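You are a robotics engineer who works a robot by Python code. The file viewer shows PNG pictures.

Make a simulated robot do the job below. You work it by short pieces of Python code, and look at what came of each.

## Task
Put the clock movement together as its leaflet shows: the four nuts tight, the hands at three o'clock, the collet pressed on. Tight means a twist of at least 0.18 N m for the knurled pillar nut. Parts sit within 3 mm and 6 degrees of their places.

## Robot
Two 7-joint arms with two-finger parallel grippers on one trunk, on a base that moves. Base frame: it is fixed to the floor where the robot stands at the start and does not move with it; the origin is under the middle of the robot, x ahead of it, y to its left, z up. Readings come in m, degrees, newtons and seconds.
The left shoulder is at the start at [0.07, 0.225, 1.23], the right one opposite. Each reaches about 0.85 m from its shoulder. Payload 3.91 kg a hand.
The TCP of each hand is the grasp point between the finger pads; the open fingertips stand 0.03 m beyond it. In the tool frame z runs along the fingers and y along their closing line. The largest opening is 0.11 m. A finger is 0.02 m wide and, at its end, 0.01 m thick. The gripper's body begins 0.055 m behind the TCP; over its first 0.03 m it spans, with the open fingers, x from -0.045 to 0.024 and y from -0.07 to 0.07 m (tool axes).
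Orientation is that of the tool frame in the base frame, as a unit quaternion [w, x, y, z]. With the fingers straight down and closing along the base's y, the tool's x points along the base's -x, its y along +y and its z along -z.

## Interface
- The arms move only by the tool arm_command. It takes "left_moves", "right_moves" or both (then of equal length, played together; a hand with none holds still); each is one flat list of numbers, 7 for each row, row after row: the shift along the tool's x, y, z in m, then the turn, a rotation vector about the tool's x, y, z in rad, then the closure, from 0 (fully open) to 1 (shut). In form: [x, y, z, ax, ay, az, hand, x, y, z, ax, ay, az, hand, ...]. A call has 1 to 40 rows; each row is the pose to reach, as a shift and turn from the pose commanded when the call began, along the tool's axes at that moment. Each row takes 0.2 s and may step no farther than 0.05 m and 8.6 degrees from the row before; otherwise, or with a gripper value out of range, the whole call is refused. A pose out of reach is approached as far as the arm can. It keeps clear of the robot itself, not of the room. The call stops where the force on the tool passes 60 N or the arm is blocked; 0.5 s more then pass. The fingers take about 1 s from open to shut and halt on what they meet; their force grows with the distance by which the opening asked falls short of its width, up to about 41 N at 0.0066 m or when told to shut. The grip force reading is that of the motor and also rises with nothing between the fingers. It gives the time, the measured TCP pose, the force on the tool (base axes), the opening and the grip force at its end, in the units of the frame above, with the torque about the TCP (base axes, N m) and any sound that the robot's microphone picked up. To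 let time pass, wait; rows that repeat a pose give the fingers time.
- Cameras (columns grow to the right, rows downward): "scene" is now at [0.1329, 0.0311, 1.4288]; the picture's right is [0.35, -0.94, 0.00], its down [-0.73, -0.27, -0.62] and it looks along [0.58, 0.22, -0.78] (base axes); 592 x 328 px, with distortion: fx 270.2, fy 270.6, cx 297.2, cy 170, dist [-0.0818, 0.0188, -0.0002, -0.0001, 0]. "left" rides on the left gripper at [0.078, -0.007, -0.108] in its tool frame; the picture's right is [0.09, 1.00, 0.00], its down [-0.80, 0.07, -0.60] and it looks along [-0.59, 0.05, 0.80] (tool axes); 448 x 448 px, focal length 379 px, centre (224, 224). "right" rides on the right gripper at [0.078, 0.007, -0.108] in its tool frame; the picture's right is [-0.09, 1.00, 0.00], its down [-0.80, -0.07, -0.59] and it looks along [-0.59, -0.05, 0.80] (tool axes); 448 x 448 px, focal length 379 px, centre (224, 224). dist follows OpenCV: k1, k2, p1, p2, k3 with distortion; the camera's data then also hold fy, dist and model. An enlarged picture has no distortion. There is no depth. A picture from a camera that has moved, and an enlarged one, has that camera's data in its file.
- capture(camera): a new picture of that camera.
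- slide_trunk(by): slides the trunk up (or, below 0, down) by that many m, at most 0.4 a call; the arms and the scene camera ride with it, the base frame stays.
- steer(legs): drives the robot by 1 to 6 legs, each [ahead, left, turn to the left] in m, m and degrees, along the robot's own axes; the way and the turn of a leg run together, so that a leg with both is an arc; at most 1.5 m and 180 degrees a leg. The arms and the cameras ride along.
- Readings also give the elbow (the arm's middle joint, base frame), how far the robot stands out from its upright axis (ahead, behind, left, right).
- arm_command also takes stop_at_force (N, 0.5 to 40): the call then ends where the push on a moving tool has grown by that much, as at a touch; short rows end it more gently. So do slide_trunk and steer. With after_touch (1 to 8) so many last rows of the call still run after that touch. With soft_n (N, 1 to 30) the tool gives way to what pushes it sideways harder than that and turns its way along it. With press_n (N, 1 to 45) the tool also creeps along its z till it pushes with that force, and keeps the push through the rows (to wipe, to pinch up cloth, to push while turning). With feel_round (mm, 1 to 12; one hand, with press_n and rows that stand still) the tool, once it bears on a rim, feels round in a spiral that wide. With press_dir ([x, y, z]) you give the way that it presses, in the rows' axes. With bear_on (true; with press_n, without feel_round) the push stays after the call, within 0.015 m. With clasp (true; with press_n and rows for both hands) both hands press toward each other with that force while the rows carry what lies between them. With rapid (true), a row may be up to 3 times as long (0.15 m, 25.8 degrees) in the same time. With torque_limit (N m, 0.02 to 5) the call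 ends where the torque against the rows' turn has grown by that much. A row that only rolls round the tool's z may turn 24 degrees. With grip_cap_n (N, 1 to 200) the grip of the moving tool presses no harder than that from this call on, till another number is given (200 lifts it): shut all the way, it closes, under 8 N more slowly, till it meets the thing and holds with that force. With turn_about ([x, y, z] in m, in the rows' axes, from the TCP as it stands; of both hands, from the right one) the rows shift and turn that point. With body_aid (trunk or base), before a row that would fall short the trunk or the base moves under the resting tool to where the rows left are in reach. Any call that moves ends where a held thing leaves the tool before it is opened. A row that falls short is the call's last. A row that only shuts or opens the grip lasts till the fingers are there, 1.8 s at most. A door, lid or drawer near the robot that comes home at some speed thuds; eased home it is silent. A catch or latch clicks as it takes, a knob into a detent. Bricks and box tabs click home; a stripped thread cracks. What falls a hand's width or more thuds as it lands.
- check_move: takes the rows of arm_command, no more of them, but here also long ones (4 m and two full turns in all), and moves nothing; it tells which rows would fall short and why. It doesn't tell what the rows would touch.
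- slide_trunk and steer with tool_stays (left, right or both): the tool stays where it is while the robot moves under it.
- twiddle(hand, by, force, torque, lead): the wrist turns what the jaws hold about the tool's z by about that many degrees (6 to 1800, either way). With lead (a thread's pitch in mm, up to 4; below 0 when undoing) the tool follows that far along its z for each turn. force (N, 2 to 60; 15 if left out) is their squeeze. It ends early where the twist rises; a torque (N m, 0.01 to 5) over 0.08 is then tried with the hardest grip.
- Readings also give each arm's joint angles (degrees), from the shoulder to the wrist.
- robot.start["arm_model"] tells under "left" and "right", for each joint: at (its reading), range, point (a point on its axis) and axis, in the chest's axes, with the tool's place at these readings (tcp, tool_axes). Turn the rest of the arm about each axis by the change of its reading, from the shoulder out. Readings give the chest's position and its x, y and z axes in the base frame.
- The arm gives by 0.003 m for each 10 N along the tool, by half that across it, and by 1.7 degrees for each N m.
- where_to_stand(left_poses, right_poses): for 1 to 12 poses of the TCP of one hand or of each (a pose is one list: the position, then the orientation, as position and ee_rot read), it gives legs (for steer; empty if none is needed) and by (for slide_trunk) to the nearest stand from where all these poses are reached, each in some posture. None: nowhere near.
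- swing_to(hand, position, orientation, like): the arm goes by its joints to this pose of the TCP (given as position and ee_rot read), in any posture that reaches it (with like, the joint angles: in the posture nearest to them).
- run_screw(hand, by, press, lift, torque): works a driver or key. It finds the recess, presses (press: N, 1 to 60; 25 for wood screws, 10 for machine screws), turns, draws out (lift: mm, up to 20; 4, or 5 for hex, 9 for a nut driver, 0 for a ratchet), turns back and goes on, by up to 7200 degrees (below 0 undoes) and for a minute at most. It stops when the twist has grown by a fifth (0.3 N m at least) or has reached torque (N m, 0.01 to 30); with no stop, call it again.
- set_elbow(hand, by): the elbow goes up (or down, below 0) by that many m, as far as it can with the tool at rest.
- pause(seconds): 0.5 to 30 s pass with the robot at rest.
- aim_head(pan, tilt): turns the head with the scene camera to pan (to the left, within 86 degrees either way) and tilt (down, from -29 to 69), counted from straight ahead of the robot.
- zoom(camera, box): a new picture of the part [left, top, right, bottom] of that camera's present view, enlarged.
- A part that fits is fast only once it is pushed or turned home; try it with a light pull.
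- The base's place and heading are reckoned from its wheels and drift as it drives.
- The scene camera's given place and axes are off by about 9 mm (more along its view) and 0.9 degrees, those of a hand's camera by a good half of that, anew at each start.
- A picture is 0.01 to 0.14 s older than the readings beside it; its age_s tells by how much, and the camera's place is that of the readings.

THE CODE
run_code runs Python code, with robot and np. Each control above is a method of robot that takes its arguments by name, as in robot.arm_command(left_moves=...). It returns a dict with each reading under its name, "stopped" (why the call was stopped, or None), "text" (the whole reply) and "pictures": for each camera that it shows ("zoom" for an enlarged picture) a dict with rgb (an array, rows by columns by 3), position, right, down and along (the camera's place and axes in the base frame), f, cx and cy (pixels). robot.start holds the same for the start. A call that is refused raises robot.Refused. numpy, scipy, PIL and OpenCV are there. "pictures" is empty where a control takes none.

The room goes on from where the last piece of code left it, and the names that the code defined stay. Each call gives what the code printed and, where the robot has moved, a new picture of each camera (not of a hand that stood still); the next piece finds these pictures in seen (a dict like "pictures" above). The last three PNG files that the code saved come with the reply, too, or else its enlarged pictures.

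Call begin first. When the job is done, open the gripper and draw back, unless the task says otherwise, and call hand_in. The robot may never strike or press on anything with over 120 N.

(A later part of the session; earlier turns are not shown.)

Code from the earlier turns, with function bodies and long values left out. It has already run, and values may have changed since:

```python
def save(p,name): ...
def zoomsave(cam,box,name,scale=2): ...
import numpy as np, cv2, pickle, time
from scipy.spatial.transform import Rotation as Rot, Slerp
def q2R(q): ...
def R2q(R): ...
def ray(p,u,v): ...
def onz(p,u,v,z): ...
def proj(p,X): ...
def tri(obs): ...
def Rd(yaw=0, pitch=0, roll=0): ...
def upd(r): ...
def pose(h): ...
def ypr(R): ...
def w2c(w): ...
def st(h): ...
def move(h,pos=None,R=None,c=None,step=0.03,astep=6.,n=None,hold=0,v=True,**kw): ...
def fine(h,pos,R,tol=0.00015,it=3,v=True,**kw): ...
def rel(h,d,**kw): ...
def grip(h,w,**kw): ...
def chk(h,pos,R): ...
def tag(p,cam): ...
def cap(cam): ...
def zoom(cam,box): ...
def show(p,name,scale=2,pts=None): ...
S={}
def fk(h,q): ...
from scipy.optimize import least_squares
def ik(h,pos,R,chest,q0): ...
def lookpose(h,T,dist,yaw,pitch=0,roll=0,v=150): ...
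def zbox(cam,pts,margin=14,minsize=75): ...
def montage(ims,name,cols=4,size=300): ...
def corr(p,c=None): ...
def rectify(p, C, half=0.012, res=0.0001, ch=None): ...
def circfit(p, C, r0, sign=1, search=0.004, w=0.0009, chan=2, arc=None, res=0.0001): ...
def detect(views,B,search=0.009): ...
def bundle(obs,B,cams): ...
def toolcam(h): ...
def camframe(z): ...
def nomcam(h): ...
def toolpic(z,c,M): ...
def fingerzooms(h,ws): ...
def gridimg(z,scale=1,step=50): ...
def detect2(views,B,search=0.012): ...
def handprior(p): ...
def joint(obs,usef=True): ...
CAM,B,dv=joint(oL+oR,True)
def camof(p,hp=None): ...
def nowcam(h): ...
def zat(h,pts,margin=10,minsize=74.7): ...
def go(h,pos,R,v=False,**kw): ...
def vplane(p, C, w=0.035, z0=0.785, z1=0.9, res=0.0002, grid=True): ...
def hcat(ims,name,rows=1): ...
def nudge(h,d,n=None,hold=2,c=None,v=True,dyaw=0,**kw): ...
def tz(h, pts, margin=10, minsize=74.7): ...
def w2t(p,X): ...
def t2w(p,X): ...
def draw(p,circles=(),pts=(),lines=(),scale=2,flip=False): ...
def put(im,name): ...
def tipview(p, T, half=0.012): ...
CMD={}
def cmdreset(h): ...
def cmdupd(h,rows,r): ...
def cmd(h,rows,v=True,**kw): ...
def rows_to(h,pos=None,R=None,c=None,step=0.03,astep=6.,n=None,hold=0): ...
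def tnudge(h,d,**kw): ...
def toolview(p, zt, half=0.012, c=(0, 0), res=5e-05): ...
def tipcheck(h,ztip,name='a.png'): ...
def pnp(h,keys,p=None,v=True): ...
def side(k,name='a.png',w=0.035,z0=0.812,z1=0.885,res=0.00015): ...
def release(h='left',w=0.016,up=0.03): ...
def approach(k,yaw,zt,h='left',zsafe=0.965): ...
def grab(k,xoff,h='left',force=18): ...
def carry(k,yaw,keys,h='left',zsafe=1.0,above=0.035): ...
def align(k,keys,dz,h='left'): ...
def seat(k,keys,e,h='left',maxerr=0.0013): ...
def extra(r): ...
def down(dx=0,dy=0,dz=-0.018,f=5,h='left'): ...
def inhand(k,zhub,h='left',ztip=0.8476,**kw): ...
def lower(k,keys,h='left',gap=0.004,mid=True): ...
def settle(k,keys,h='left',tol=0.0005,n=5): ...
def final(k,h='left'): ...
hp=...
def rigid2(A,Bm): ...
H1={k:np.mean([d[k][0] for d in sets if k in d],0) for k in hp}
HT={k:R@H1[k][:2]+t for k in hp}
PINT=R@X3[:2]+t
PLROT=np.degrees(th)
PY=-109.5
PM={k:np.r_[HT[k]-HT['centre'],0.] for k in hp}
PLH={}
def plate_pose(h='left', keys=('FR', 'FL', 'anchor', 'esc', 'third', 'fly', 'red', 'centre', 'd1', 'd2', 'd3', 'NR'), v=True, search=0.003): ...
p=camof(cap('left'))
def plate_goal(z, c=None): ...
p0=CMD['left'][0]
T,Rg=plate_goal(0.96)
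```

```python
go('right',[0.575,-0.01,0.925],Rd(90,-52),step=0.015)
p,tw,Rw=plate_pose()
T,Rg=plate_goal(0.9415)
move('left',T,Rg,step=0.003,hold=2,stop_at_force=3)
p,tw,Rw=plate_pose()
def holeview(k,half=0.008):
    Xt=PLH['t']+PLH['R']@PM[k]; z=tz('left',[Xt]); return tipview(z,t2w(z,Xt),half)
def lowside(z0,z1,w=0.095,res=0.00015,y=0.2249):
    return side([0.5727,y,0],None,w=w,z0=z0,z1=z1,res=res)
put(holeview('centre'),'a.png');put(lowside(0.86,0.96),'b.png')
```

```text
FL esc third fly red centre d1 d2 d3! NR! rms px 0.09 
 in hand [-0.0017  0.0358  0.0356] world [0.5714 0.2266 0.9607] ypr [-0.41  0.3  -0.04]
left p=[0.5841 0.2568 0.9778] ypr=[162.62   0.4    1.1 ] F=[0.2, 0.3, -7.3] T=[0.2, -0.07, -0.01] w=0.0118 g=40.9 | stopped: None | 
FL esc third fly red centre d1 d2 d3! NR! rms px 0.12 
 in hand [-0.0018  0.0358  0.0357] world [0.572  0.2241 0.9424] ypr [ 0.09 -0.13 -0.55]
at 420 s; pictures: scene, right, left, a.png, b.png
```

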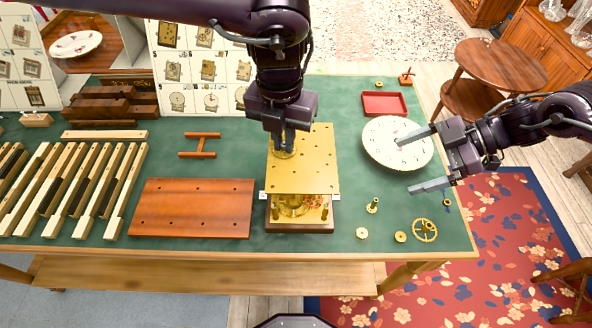

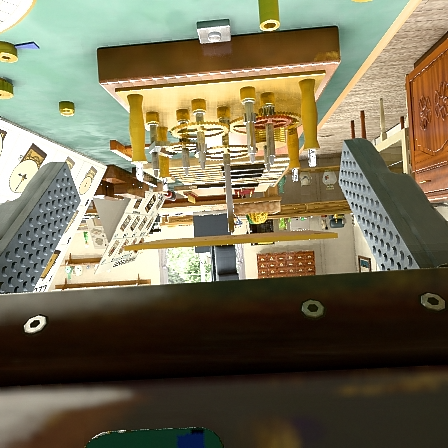

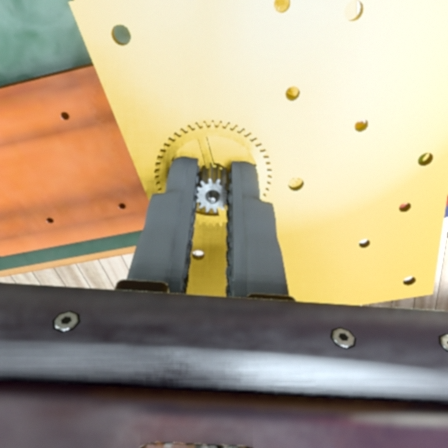

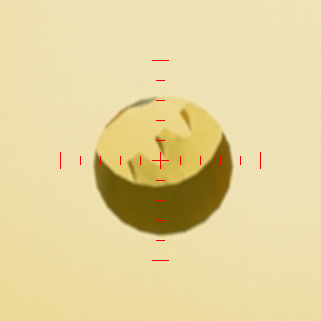

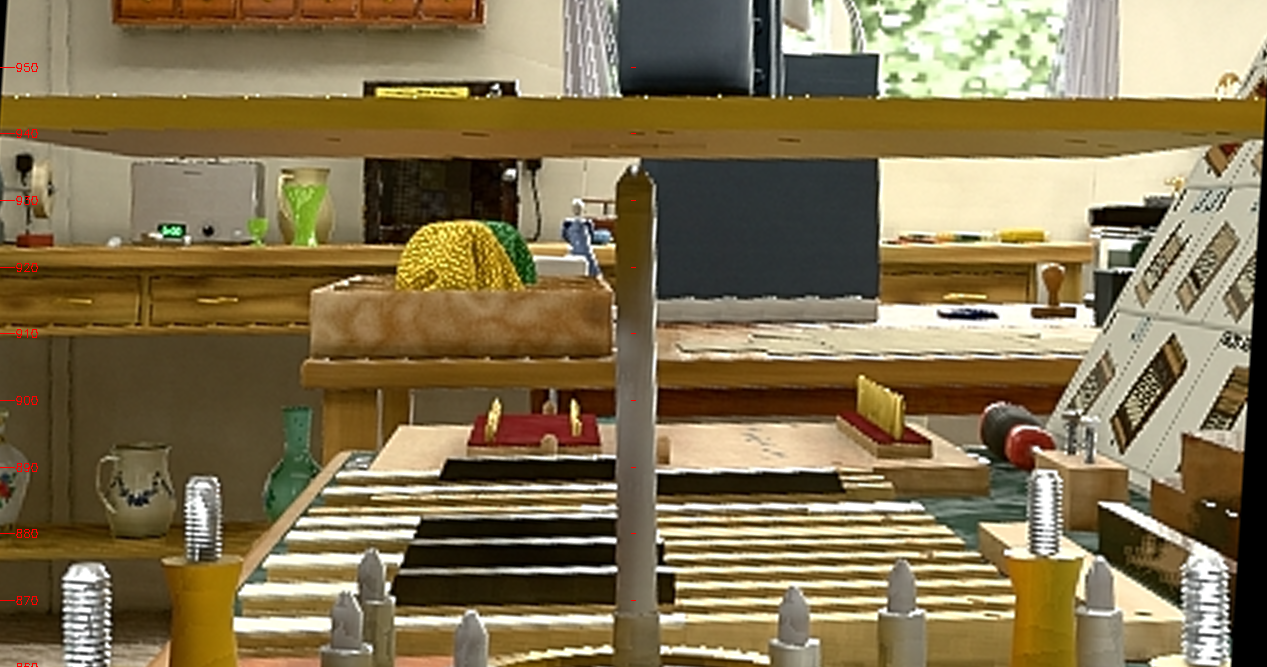

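```python
nudge('left',[0.0003,0.0006,-0.0022],n=3,stop_at_force=3)
p,tw,Rw=plate_pose()
hcat([holeview('centre'),side([0.5727,0.2249,0],None,w=0.02,z0=0.925,z1=0.95,res=0.00006)],'a.png')
```

```text
left p=[0.585  0.2594 0.9756] ypr=[162.64   0.4    1.1 ] F=[-0.5, -0.2, -7.6] T=[0.24, -0.06, -0.04] w=0.0118 g=41.0 | stopped: None | 
FL esc third fly red! centre d1 d2 d3! NR rms px 0.14 
 in hand [-0.0017  0.0358  0.0357] world [0.5733 0.2251 0.9402] ypr [ 0.21  0.04 -0.46]
at 421 s; pictures: scene, a.png
```

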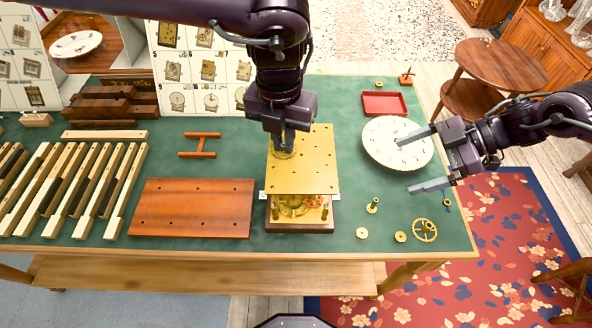

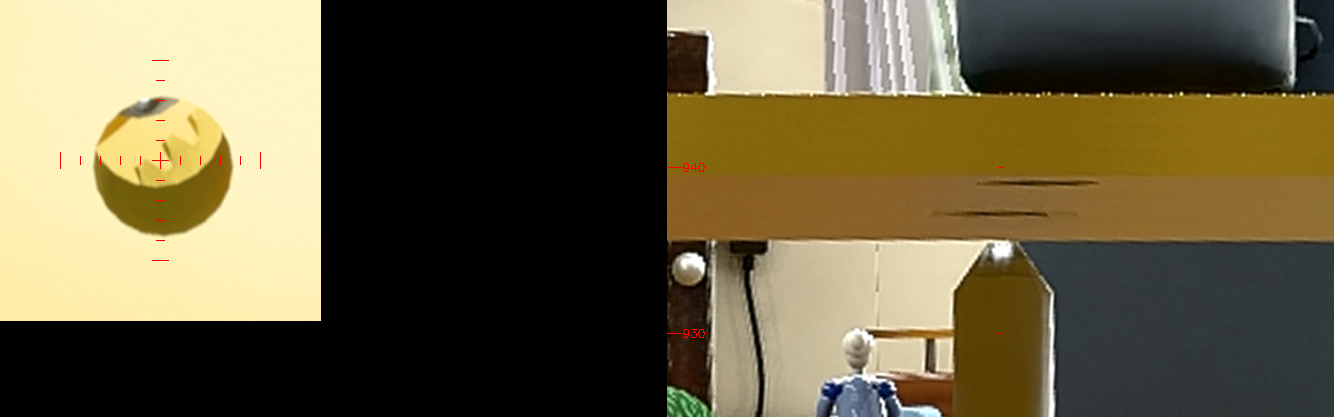

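```python
r=nudge('left',[0,0.0002,-0.012],n=12,stop_at_force=4)
if not r['stopped']:
    go('right',[0.575,-0.01,0.872],Rd(90,-52),step=0.008)
    T,Rg=plate_goal(0.8925)
    r=move('left',T,Rg,step=0.002,hold=2,stop_at_force=4)
p,tw,Rw=plate_pose()
put(lowside(0.855,0.91,w=0.11,res=0.00012),'b.png')
```

```text
left p=[0.585  0.2601 0.9627] ypr=[162.64   0.4    1.1 ] F=[0.4, 0.2, -8.1] T=[0.24, -0.09, -0.02] w=0.0118 g=40.5 | stopped: None | 
left p=[0.5848 0.2585 0.9276] ypr=[162.75   0.28   0.31] F=[0.7, -0.2, -8.2] T=[0.23, -0.11, 0.01] w=0.0118 g=41.2 | stopped: None | 
FL esc third fly red centre d1 d2 d3 NR! rms px 0.16 
 in hand [-0.0018  0.0358  0.0356] world [0.5736 0.2247 0.8924] ypr [ 0.07 -0.18  0.39]
at 431 s; pictures: scene, right, left, b.png
```

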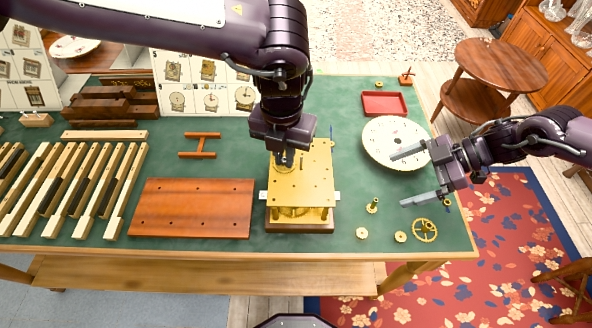

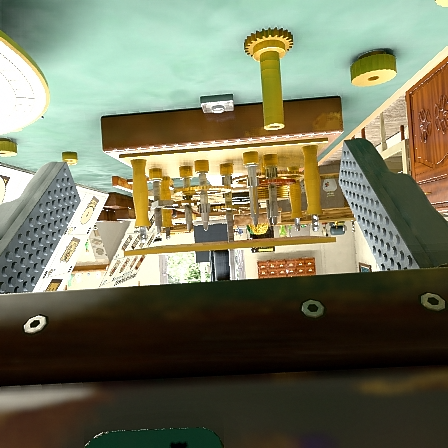

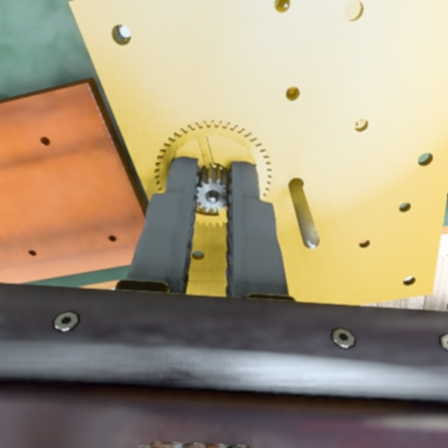

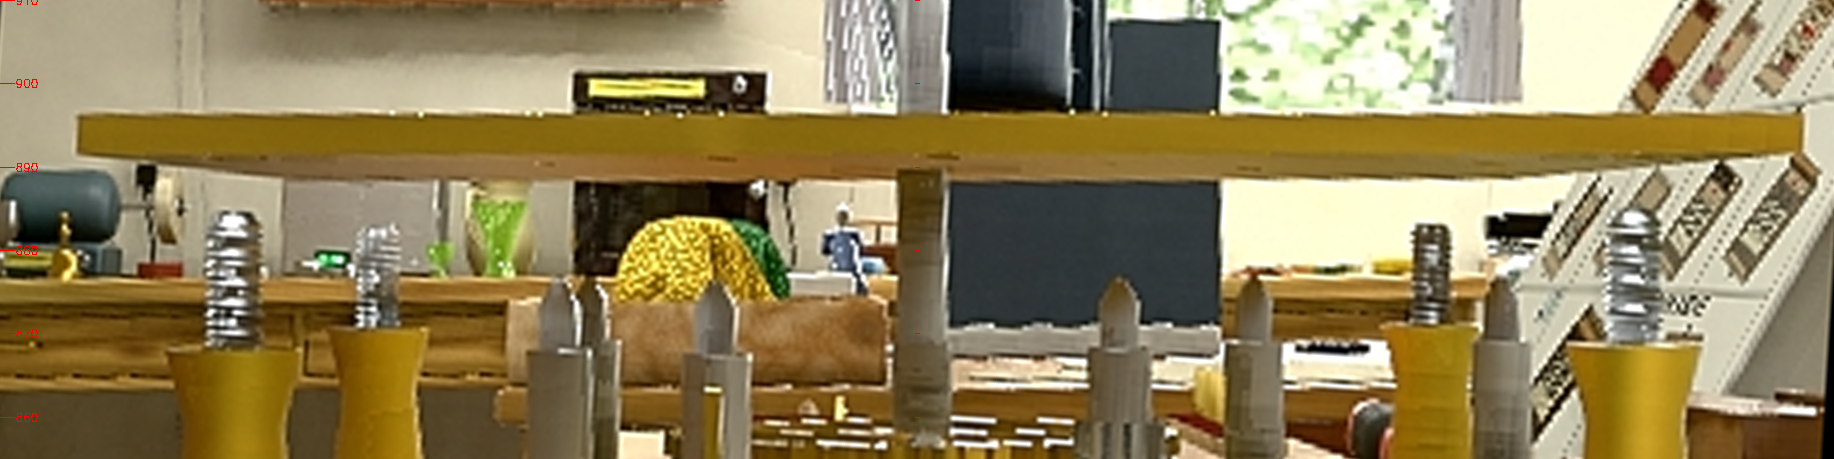

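```python
Rc=CMD['left'][1]
dR=Rot.from_matrix(Rw).inv()
tgt=np.array([*B['centre'][:2],0.8885])
Rn=dR*Rc; pc=CMD['left'][0]+Rc.apply(PLH['t']); Tn=pc+(tgt-tw)*[0.6,0.6,1]-Rn.apply(PLH['t'])
move('left',Tn,Rn,n=5,hold=2,stop_at_force=4)
p,tw,Rw=plate_pose()
hcat([holeview('FL'),holeview('NR'),holeview('centre')],'a.png')
put(lowside(0.865,0.90,w=0.11,res=0.00012),'b.png')
```

```text
left p=[0.5853 0.2584 0.9237] ypr=[162.62   0.25   0.89] F=[0.4, 0.4, -7.7] T=[0.22, -0.12, 0.03] w=0.0118 g=41.0 | stopped: None | 
FL esc third fly red centre d1 d2 d3 NR! rms px 0.17 
 in hand [-0.0018  0.0358  0.0356] world [0.5727 0.2257 0.8891] ypr [-0.03  0.28 -0.13]
at 432 s; pictures: scene, left, a.png, b.png
```

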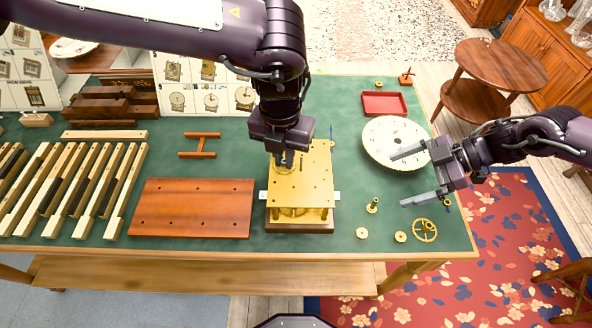

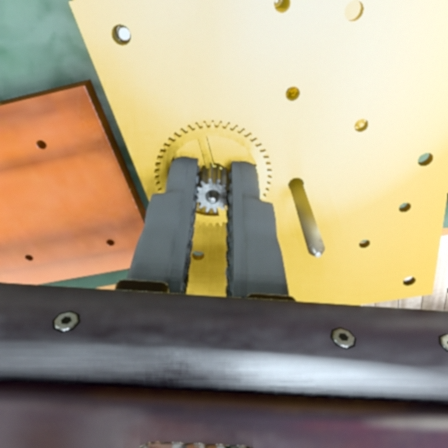

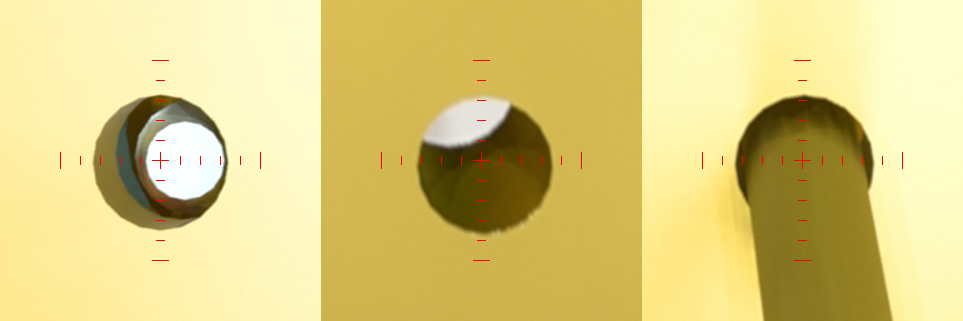

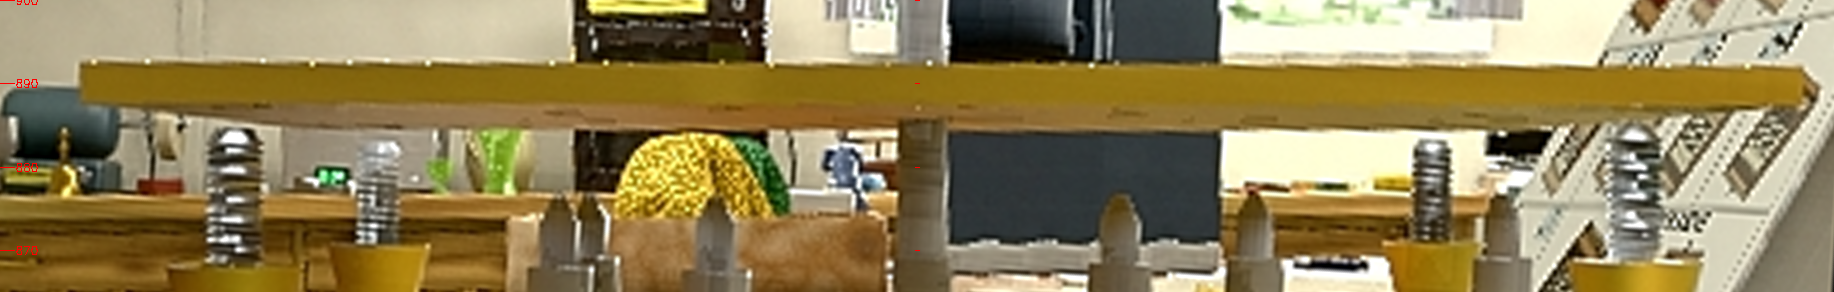

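```python
r=nudge('left',[-0.0004,0.0,-0.007],n=10,stop_at_force=4)
p,tw,Rw=plate_pose(keys=('anchor','esc','third','fly','red','d1','d2','d3'))
hcat([holeview(k,0.006) for k in ('FL','anchor','esc','third','fly','red')],'a.png')
put(lowside(0.86,0.895,w=0.11,res=0.00012),'b.png')
```

```text
left p=[0.5846 0.2583 0.9169] ypr=[162.64   0.25   0.89] F=[0.2, 0.2, -8.2] T=[0.24, -0.13, 0.07] w=0.0118 g=41.4 | stopped: None | 
esc third fly red d1 d2 d3 rms px 0.11 
 in hand [-0.0018  0.0358  0.0357] world [0.5725 0.2252 0.8815] ypr [-0.02  0.13 -0.21]
at 435 s; pictures: scene, left, a.png, b.png
```

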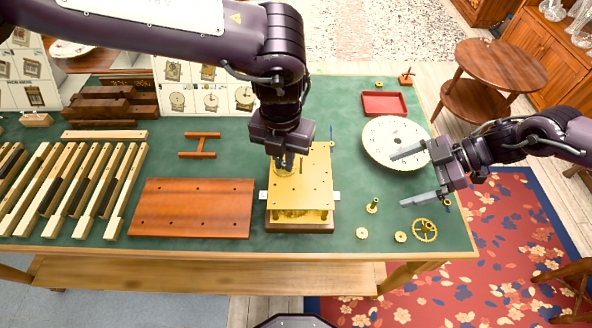

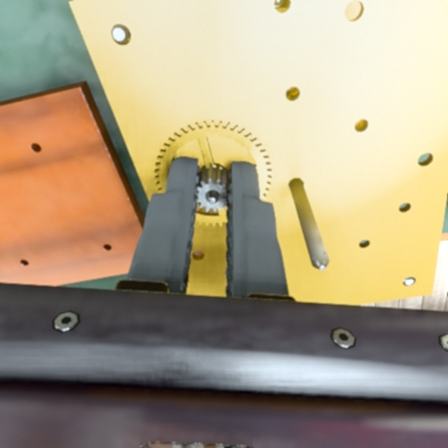

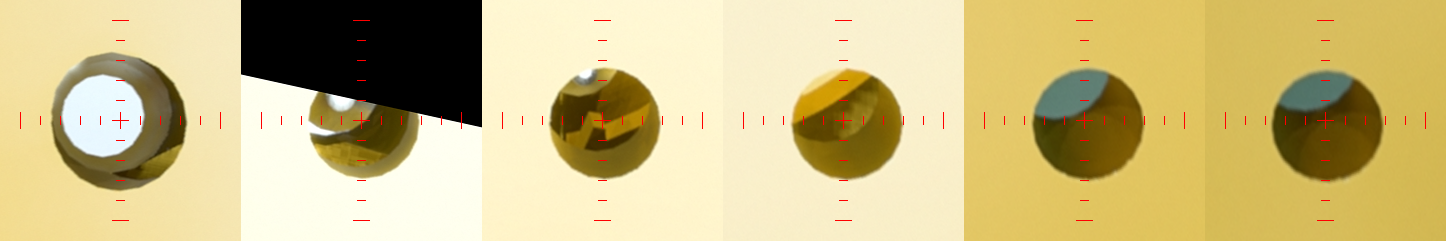

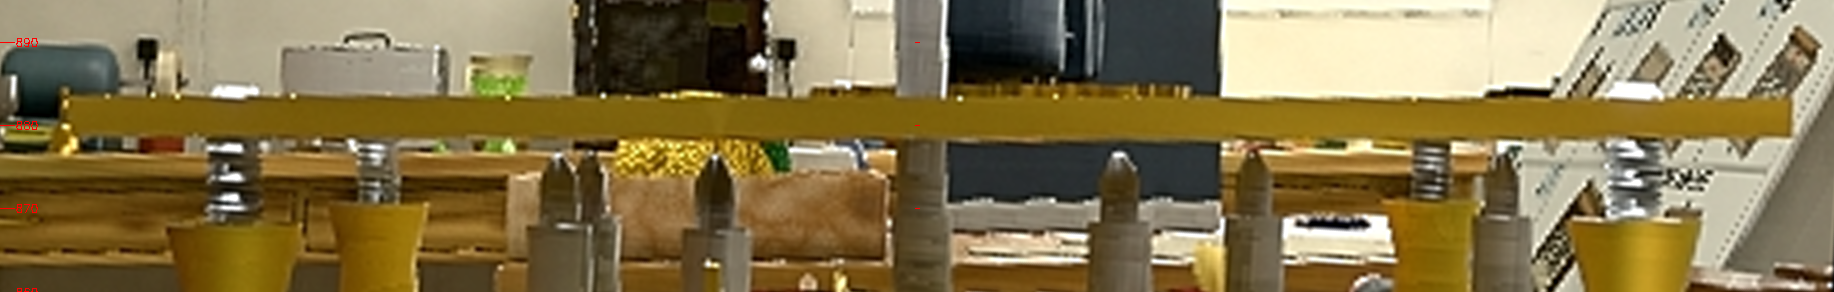

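```python
r=nudge('left',[0.0002,0.0002,-0.011],n=16,stop_at_force=5)
p,tw,Rw=plate_pose(keys=('d1','d2','d3'))
hcat([holeview(k,0.006) for k in ('FL','anchor','esc','third','fly','red')],'a.png')
put(lowside(0.855,0.89,w=0.11,res=0.00012),'b.png')
```

```text
left p=[0.5854 0.2591 0.907 ] ypr=[162.51   0.38   0.98] F=[-0.1, -0.4, -6.7] T=[0.24, -0.09, -0.02] w=0.0118 g=40.8 | stopped: stopped in row 17 (left hand): the force on the tool changed by as much as was asked; the commanded pose now lies on the row's line, as far along as the tool got | 
d1 d2 d3 rms px 0.03 
 in hand [-0.0019  0.0358  0.0356] world [0.5732 0.2255 0.8729] ypr [-0.11 -0.09 -0.26]
at 439 s; pictures: scene, left, a.png, b.png
```

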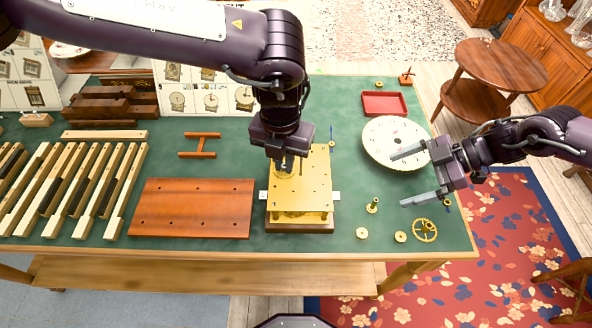

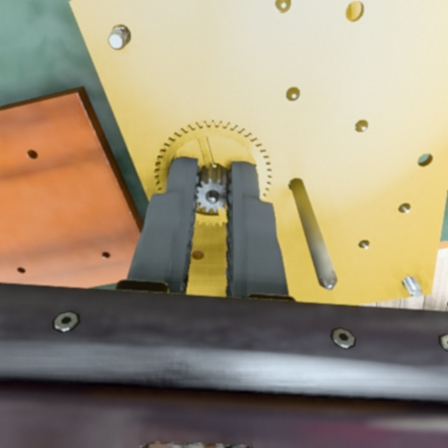

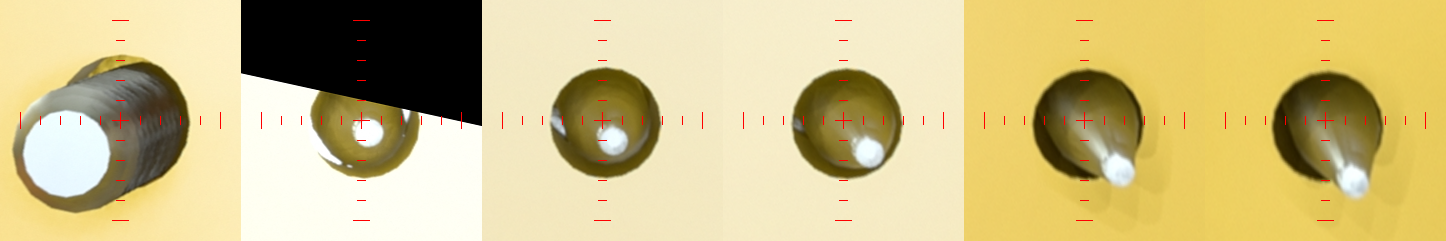

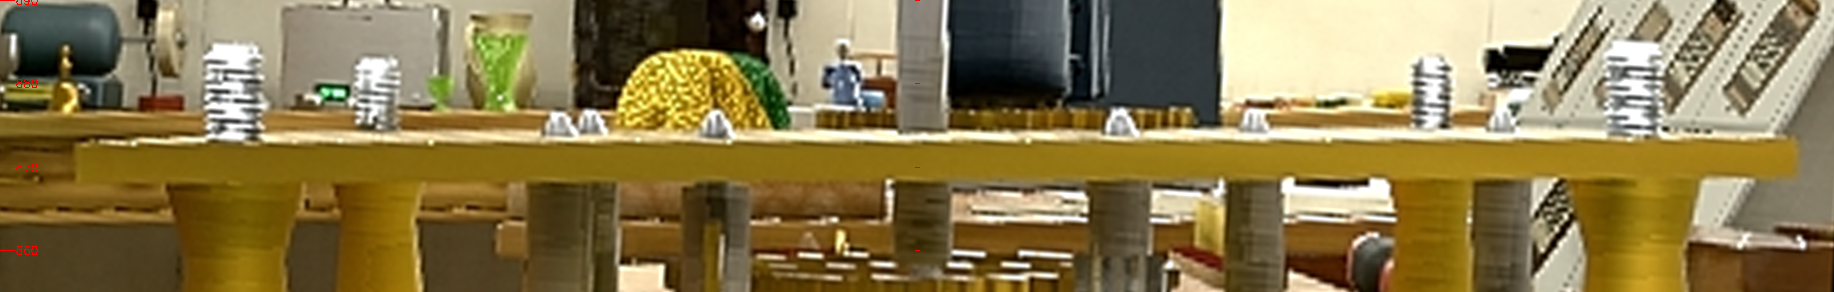

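```python
release(w=0.020,up=0.08)
put(lowside(0.855,0.89,w=0.11,res=0.00012),'b.png')
go('left',[0.60,0.48,1.02],Rd(-120),c=0,v=True)
go('right',[0.575,-0.01,0.97],Rd(90,-52))
SM={'nutA':[0.466,0.078,0.792],'nutB':[0.458,-0.007,0.792],'cannon':[0.529,0.045,0.81],'hw':[0.473,-0.07,0.80],'hh':[0.546,-0.144,0.79]}
SV={k:[] for k in SM}
for yaw,pi,d in ((90,-25,0.36),(150,-5,0.36),(30,0,0.36)):
    p_,R_=lookpose('right',[0.50,-0.02,0.79],d,yaw,pi)
    if go('right',p_,R_,v=True) is None: continue
    for k in SM: SV[k].append(zat('right',[SM[k]]))
hcat([np.asarray(SV[k][i]['rgb'])[::-1,::-1] for i in range(len(SV['hw'])) for k in ('nutA','nutB','cannon','hw')],'a.png',rows=len(SV['hw']))
```

```text
left p=[0.5995 0.4797 1.0203] ypr=[-119.84    0.2     0.11] F=[0.3, 0.5, -0.2] T=[0.0, 0.01, 0.02] w=0.1099 g=0.0 | stopped: None | 
NOT DONE: right hand would fall short: row 6, 7 (row 6: joint 3, 5 at its end (1 is at the shoulder); short by 0.013 m and 2.0 degrees; another posture of the arm reaches the last pose; with body_aid the robot looks for a place from which the rows are in reach)
right p=[ 0.578  -0.0725  1.0001] ypr=[149.7  -5.2   0.1] F=[0.0, 1.4, 0.2] T=[-0.01, 0.02, -0.02] w=0.1096 g=0.1 | stopped: None | 
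right p=[ 0.4337 -0.0494  1.0111] ypr=[30.38 -0.63 -0.29] F=[-1.2, -0.3, 0.3] T=[0.0, -0.01, -0.02] w=0.1096 g=0.1 | stopped: None | right hand out of reach, approached as far as the arm can: row 23 (row 23: the arm is stretched; short by 0.005 m and 0.0 degrees)
at 459 s; pictures: scene, right, left, b.png, a.png
```

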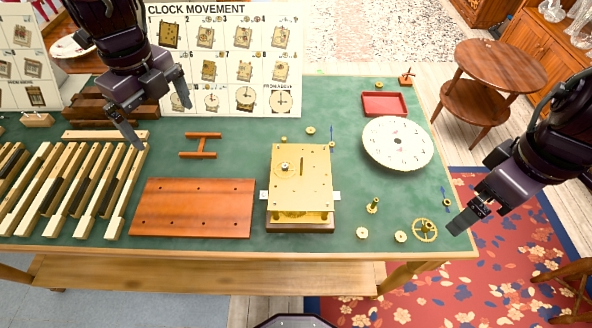

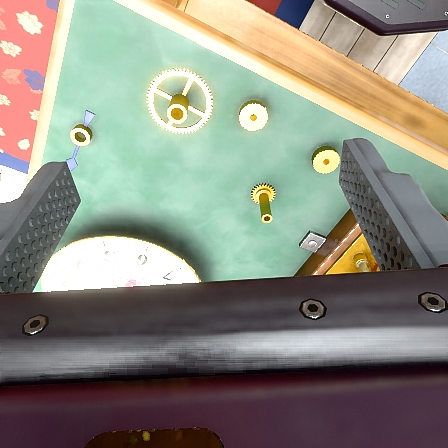

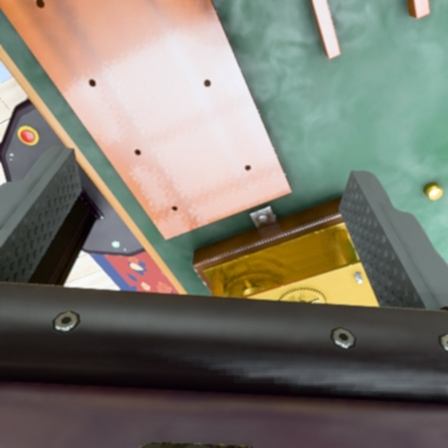

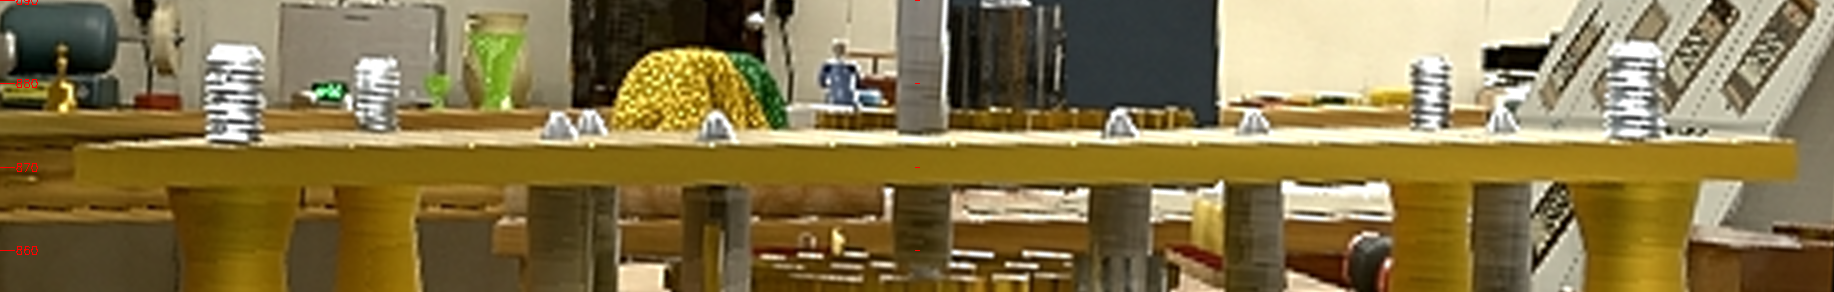

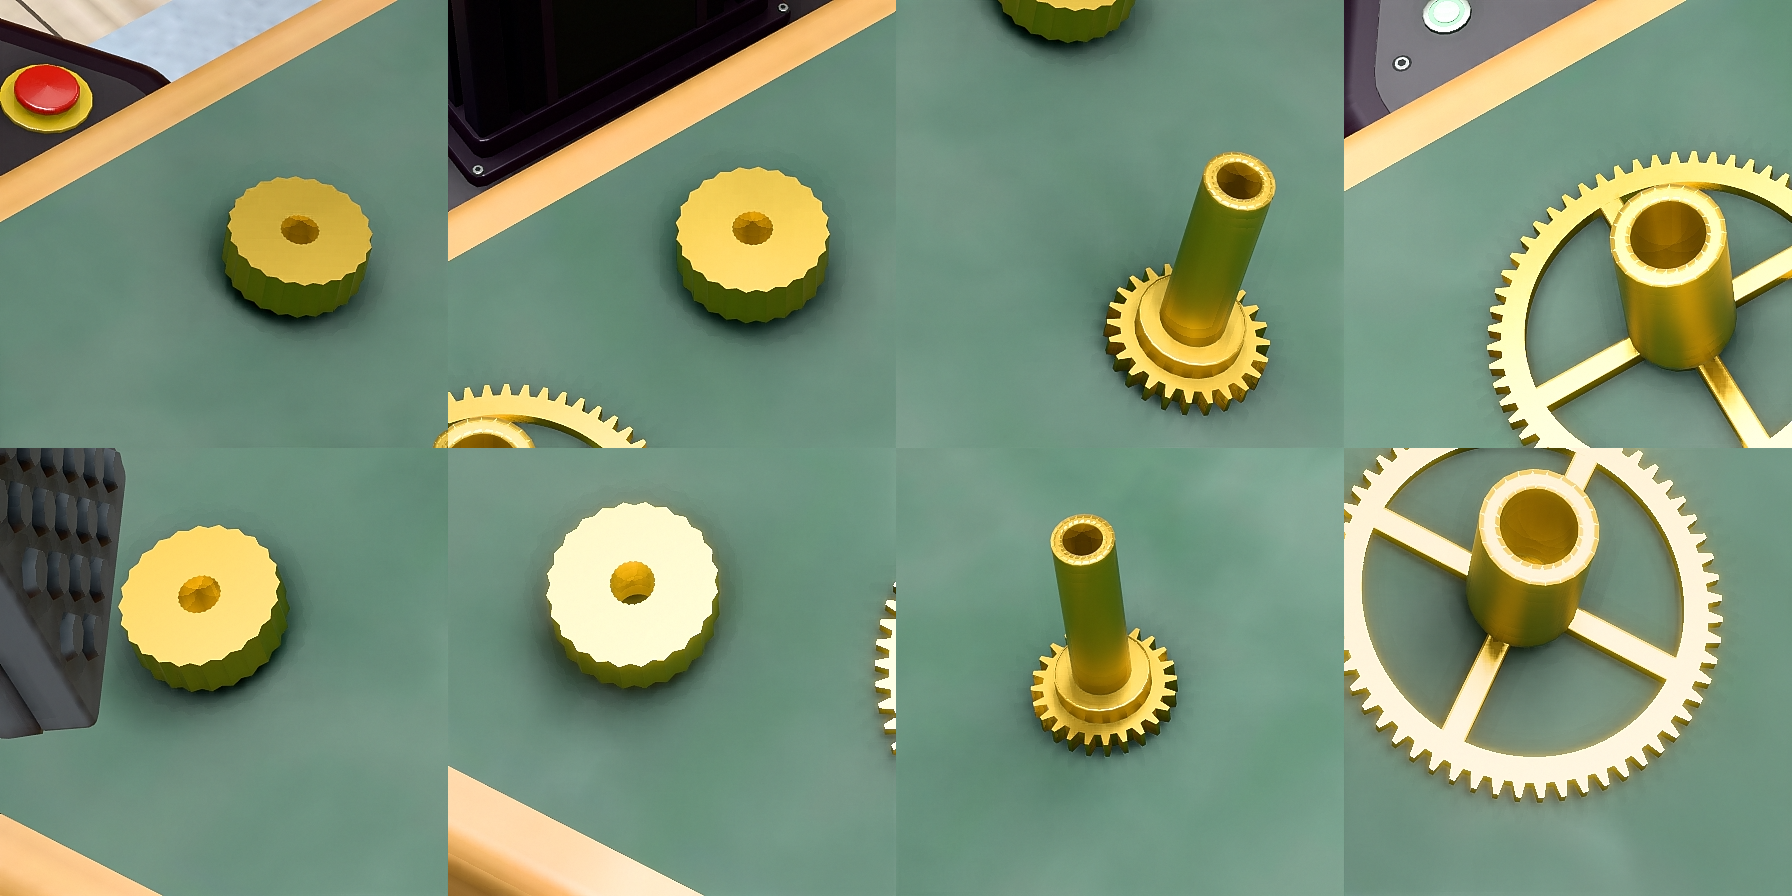

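```python
pk={'nutA':[(300,229),(199,594-448)],'nutB':[(752-448,228),(632-448,583-448)],'cannon':[(1240-896,181),(1084-896,540-448)],'hw':[(1668-1344,235),(1538-1344,527-448)]}
TOP={}
for k in pk:
    TOP[k],e_=tri([(SV[k][i],447-u,447-v) for i,(u,v) in enumerate(pk[k])]);print(k,TOP[k],e_)
hcat([vplane(SV[k][0],TOP[k],w=0.02,z0=0.755,z1=0.84,res=0.00012) for k in pk]+[np.asarray(SV['hh'][1]['rgb'])[::-1,::-1]],'a.png')
```

```text
nutA [0.4755 0.0872 0.7939] [0.93, 0.93]
nutB [0.4672 0.0029 0.7937] [1.08, 1.08]
cannon [0.54   0.0549 0.8263] [0.83, 0.83]
hw [ 0.4876 -0.0603  0.8083] [1.13, 1.13]
at 459 s; pictures: none, as the robot has not moved
```

View /workdir/runs/start0/a.png

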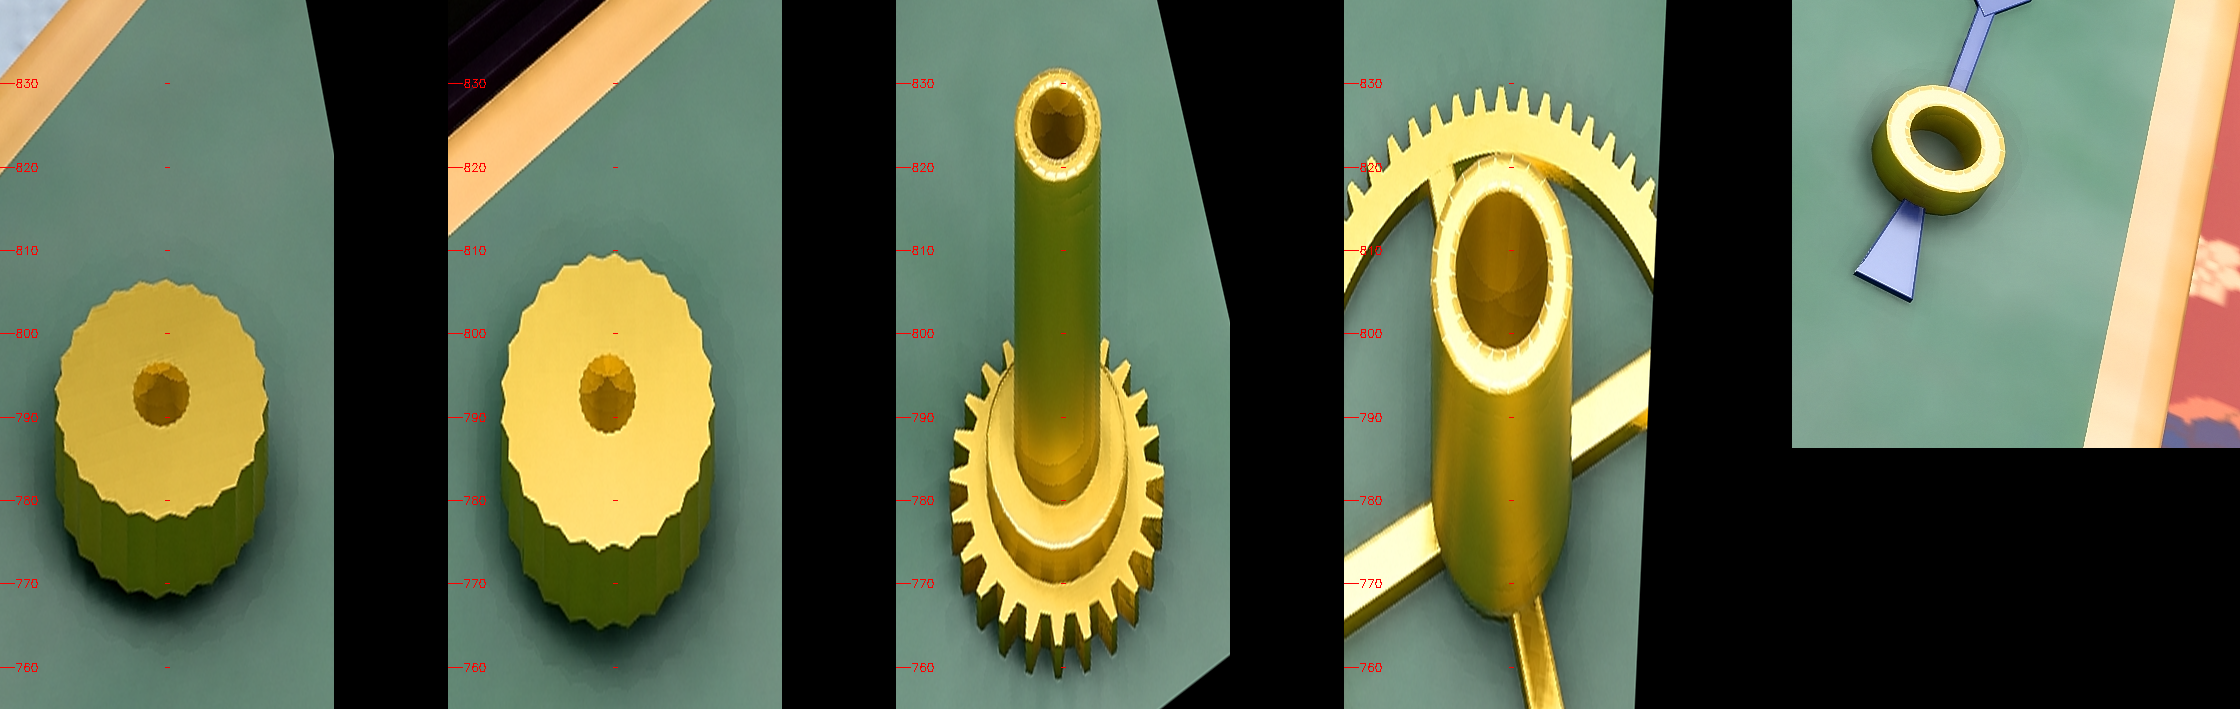

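```python
for y,z,pi in ((0.47,0.91,-48),(0.45,0.92,-46),(0.44,0.93,-45)): chk('left',[0.575,y,z],Rd(-90,pi))
go('left',[0.575,0.45,0.97],Rd(-90,-46),v=True)
go('left',[0.575,0.45,0.915],Rd(-90,-46),v=True,step=0.01)
print(nowcam('left')['position'])
cmdreset('right')
NY=40
go('right',[*TOP['nutA'][:2],0.96],Rd(NY),c=w2c(0.045),v=True);print(S['right_joint angles'])
go('right',[*TOP['nutA'][:2],0.84],Rd(NY),v=True,step=0.015)
def nutfit(h,ztop,r=0.0033,c=(0,0),name='a.png',search=0.004,half=0.018,sign=1,chan=0):
    t=handprior(cap(h))[0];zt=t[2]-ztop
    p=tz(h,[[c[0]+a,c[1]+b,zt] for a in(-half,half) for b in(-half,half)],margin=2)
    C=t2w(p,[c[0],c[1],zt]);Xh,rr,e_=circfit(p,C,r,search=search,chan=chan,w=0.0007,sign=sign)
    d=w2t(p,Xh);print('hand',p['hp'][0],'world',Xh,'tool',(d*1000).round(2),'r',round(rr*1000,2),round(e_*1000,2))
    im=toolview(p,zt,half=half,c=c,res=half/220)
    if name: put(im,name)
    return d,Xh,im
d,Xh,im=nutfit('right',0.7925)
```

```text
every row is in reach
every row is in reach
every row is in reach
left p=[0.575  0.4505 0.9704] ypr=[-90.2  -45.77   0.26] F=[1.5, -0.4, -0.2] T=[0.03, -0.02, -0.02] w=0.1099 g=0.0 | stopped: None | 
left p=[0.5748 0.4506 0.9141] ypr=[-90.2  -45.77   0.26] F=[0.4, 0.0, -0.2] T=[0.0, 0.0, 0.02] w=0.1099 g=0.0 | stopped: None | 
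[0.5734 0.5832 0.9324]
right p=[0.4723 0.0821 0.9555] ypr=[39.05  0.6   0.7 ] F=[-0.1, 0.6, -0.4] T=[-0.03, -0.02, -0.01] w=0.0454 g=0.0 | stopped: None | 
[133.9, 42.4, -124.9, 133.3, -65.4, 21.5, 136.7]
right p=[0.4775 0.088  0.8406] ypr=[39.99  0.25 -0.03] F=[0.1, 0.0, -0.2] T=[-0.01, 0.0, 0.01] w=0.0454 g=0.1 | stopped: None | 
hand [0.4772 0.0879 0.8406] world [0.4763 0.088  0.7925] tool [ 0.63  0.64 48.12] r 3.42 0.02
at 470 s; pictures: scene, right, left, a.png
```

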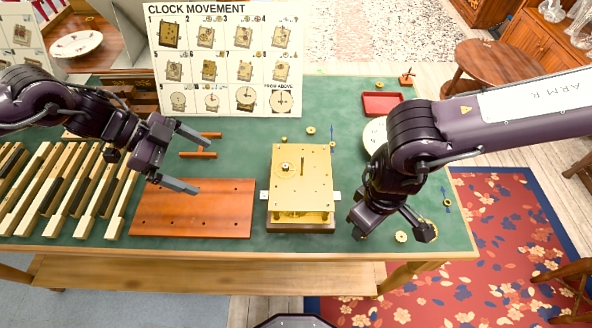

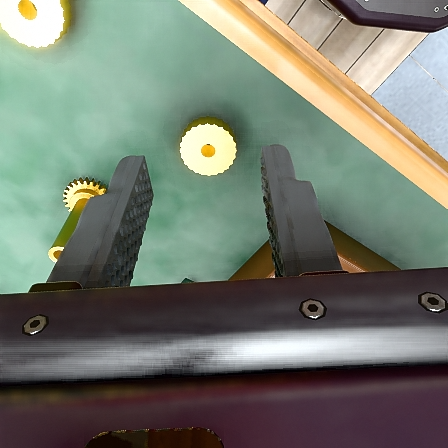

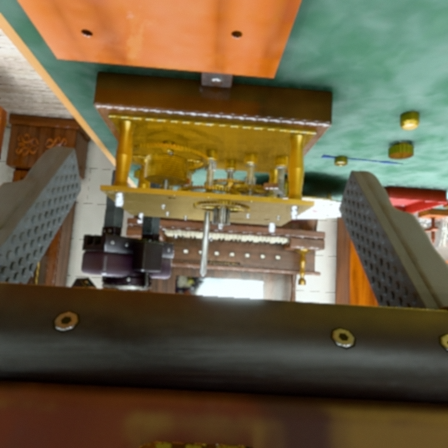

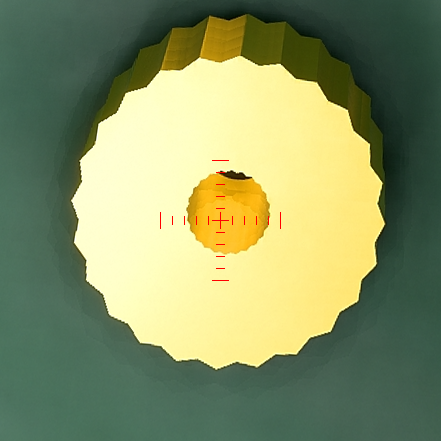

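```python
def pick_flat(h,Xw,yaw,wopen,ztop,r,force=20,lift=0.0015,zpre=0.835,ztab=0.783):
    go(h,[*Xw[:2],zpre],Rd(yaw),c=w2c(wopen),step=0.015)
    d,Xh,im=nutfit(h,ztop,r,name=None)
    tnudge(h,[d[0],d[1],CMD[h][0][2]-ztab-0.03-0.004],v=False,stop_at_force=4,n=6)
    d,Xh,im=nutfit(h,ztop,r,name=None)
    tnudge(h,[d[0]*.7,d[1]*.7,0.007],n=7,stop_at_force=3)
    zt=handprior(cap(h))[0][2]; print('touch at',zt)
    nudge(h,[0,0,lift+0.0005],v=False)
    return zt
go('right',[*Xh[:2],0.88],Rd(40),step=0.015)
go('right',[*Xh[:2],0.88],Rd(88))
zt=pick_flat('right',Xh,88,0.038,0.7925,0.0034)
d,Xh,im=nutfit('right',0.7925,0.0034)
```

```text
hand [0.4766 0.087  0.8354] world [0.4801 0.0827 0.7925] tool [ 4.06 -3.65 42.89] r 3.19 0.21
hand [0.4802 0.0839 0.8184] world [0.4804 0.0827 0.7925] tool [ 1.14 -0.26 25.87] r 3.51 0.19
right p=[0.481  0.0831 0.8113] ypr=[88.06  0.08  0.08] F=[0.6, 0.0, -0.2] T=[0.01, 0.01, -0.01] w=0.0376 g=0.1 | stopped: None | 
touch at 0.8106360147442189
hand [0.4796 0.0832 0.8125] world [0.4765 0.0815 0.7925] tool [ 1.79  3.01 19.98] r 3.43 0.16
at 482 s; pictures: scene, right, a.png
```

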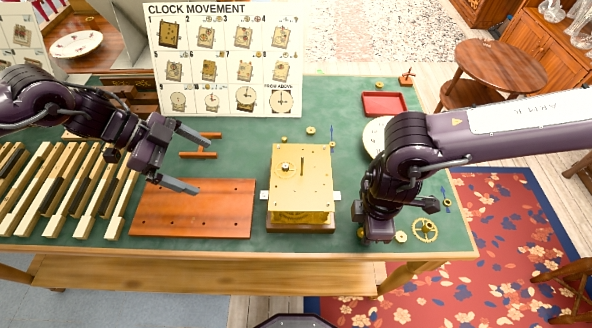

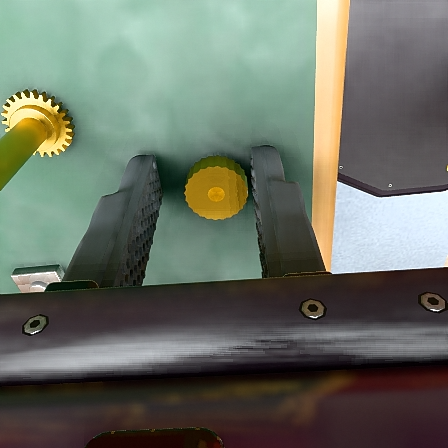

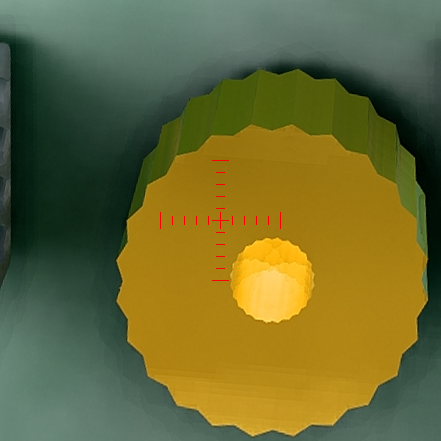

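```python
def nutfit2(h,ztop=0.7925,c=(0,0),name='a.png',search=0.007):
    return nutfit(h,ztop,0.0124,c=c,name=name,search=search,half=0.021,sign=-1,chan=0)
d,Xh,im=nutfit2('right')
tnudge('right',[d[0],d[1],0],v=False)
tnudge('right',[0,0,0.006],n=8,stop_at_force=3)
zt=handprior(cap('right'))[0][2];print(zt)
d,Xh,im=nutfit2('right')
```

```text
hand [0.4796 0.0832 0.8125] world [0.4755 0.0882 0.7925] tool [-4.87  4.25 19.97] r 12.46 0.11
right p=[0.4744 0.0899 0.8097] ypr=[88.06  0.08 -0.08] F=[0.1, 0.6, -0.1] T=[-0.01, 0.01, 0.0] w=0.0376 g=0.0 | stopped: stopped in row 6 (right hand): the force on the tool changed by as much as was asked; the commanded pose now lies on the row's line, as far along as the tool got | 
0.8100106032065504
hand [0.4752 0.0895 0.81  ] world [0.4759 0.0888 0.7925] tool [ 0.61 -0.7  17.51] r 12.45 0.1
at 484 s; pictures: scene, right, a.png
```

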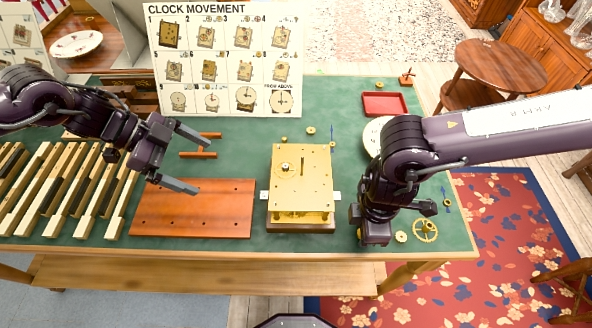

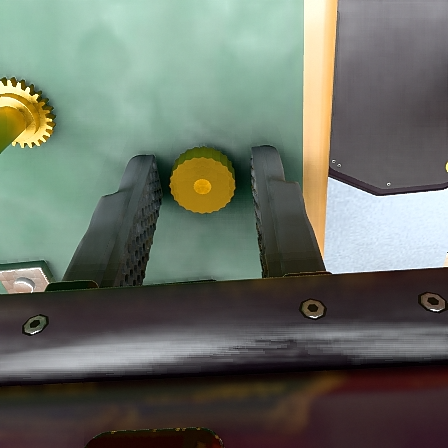

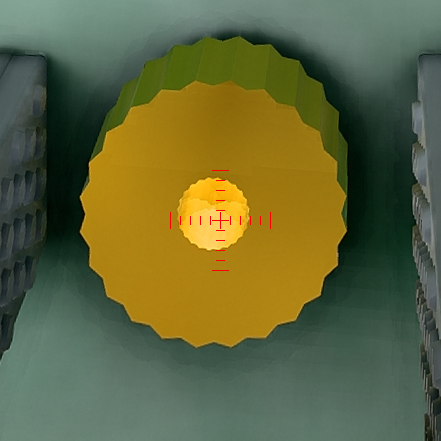

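```python
tnudge('right',[0.0005,-0.0005,-0.0025],v=False)
grip('right',0.031,v=False)
cmd('right',[0,0,0,0,0,0,1.0],grip_cap_n=20); upd(robot.pause(seconds=0.6))
ZG=handprior(cap('right'))[0][2];print(ZG)
nudge('right',[0,0,0.02],n=4,stop_at_force=8)
p0=CMD['right'][0];go('right',[p0[0],p0[1],0.945],Rd(88),step=0.02)
go('right',[*HT['NR'],0.945],Rd(45))
go('right',[*HT['NR'],0.925],Rd(45),step=0.008,v=True)
def lside(C,name=None,w=0.03,z0=0.865,z1=0.91,res=0.0001):
    o=zat('left',[[C[0]-w,C[1],z0],[C[0]+w,C[1],z1]],margin=3)
    im=vplane(o,C,w=w,z0=z0,z1=z1,res=res)
    if name: put(im,name)
    return im
p=tz('right',[[0,0,0.0],[0,0,0.07]],margin=30)
hcat([lside(HT['NR']),np.asarray(p['rgb']),toolview(p,p['hp'][0][2]-0.8835)],'a.png')
```

```text
right p=[0.4768 0.0878 0.8131] ypr=[88.05  0.24 -0.25] F=[0.4, 0.1, 0.6] T=[0.0, -0.01, 0.0] w=0.0249 g=19.8 | stopped: None | 
0.8130523205615682
right p=[0.4772 0.0872 0.8329] ypr=[88.05  0.4  -0.25] F=[-0.5, -0.8, -0.7] T=[-0.02, -0.01, -0.02] w=0.0249 g=19.6 | stopped: None | 
right p=[0.5017 0.172  0.9234] ypr=[45.39 -0.04  0.11] F=[0.8, 0.0, 0.5] T=[0.0, 0.0, -0.01] w=0.0249 g=19.3 | stopped: None |
at 495 s; pictures: scene, right, a.png
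```

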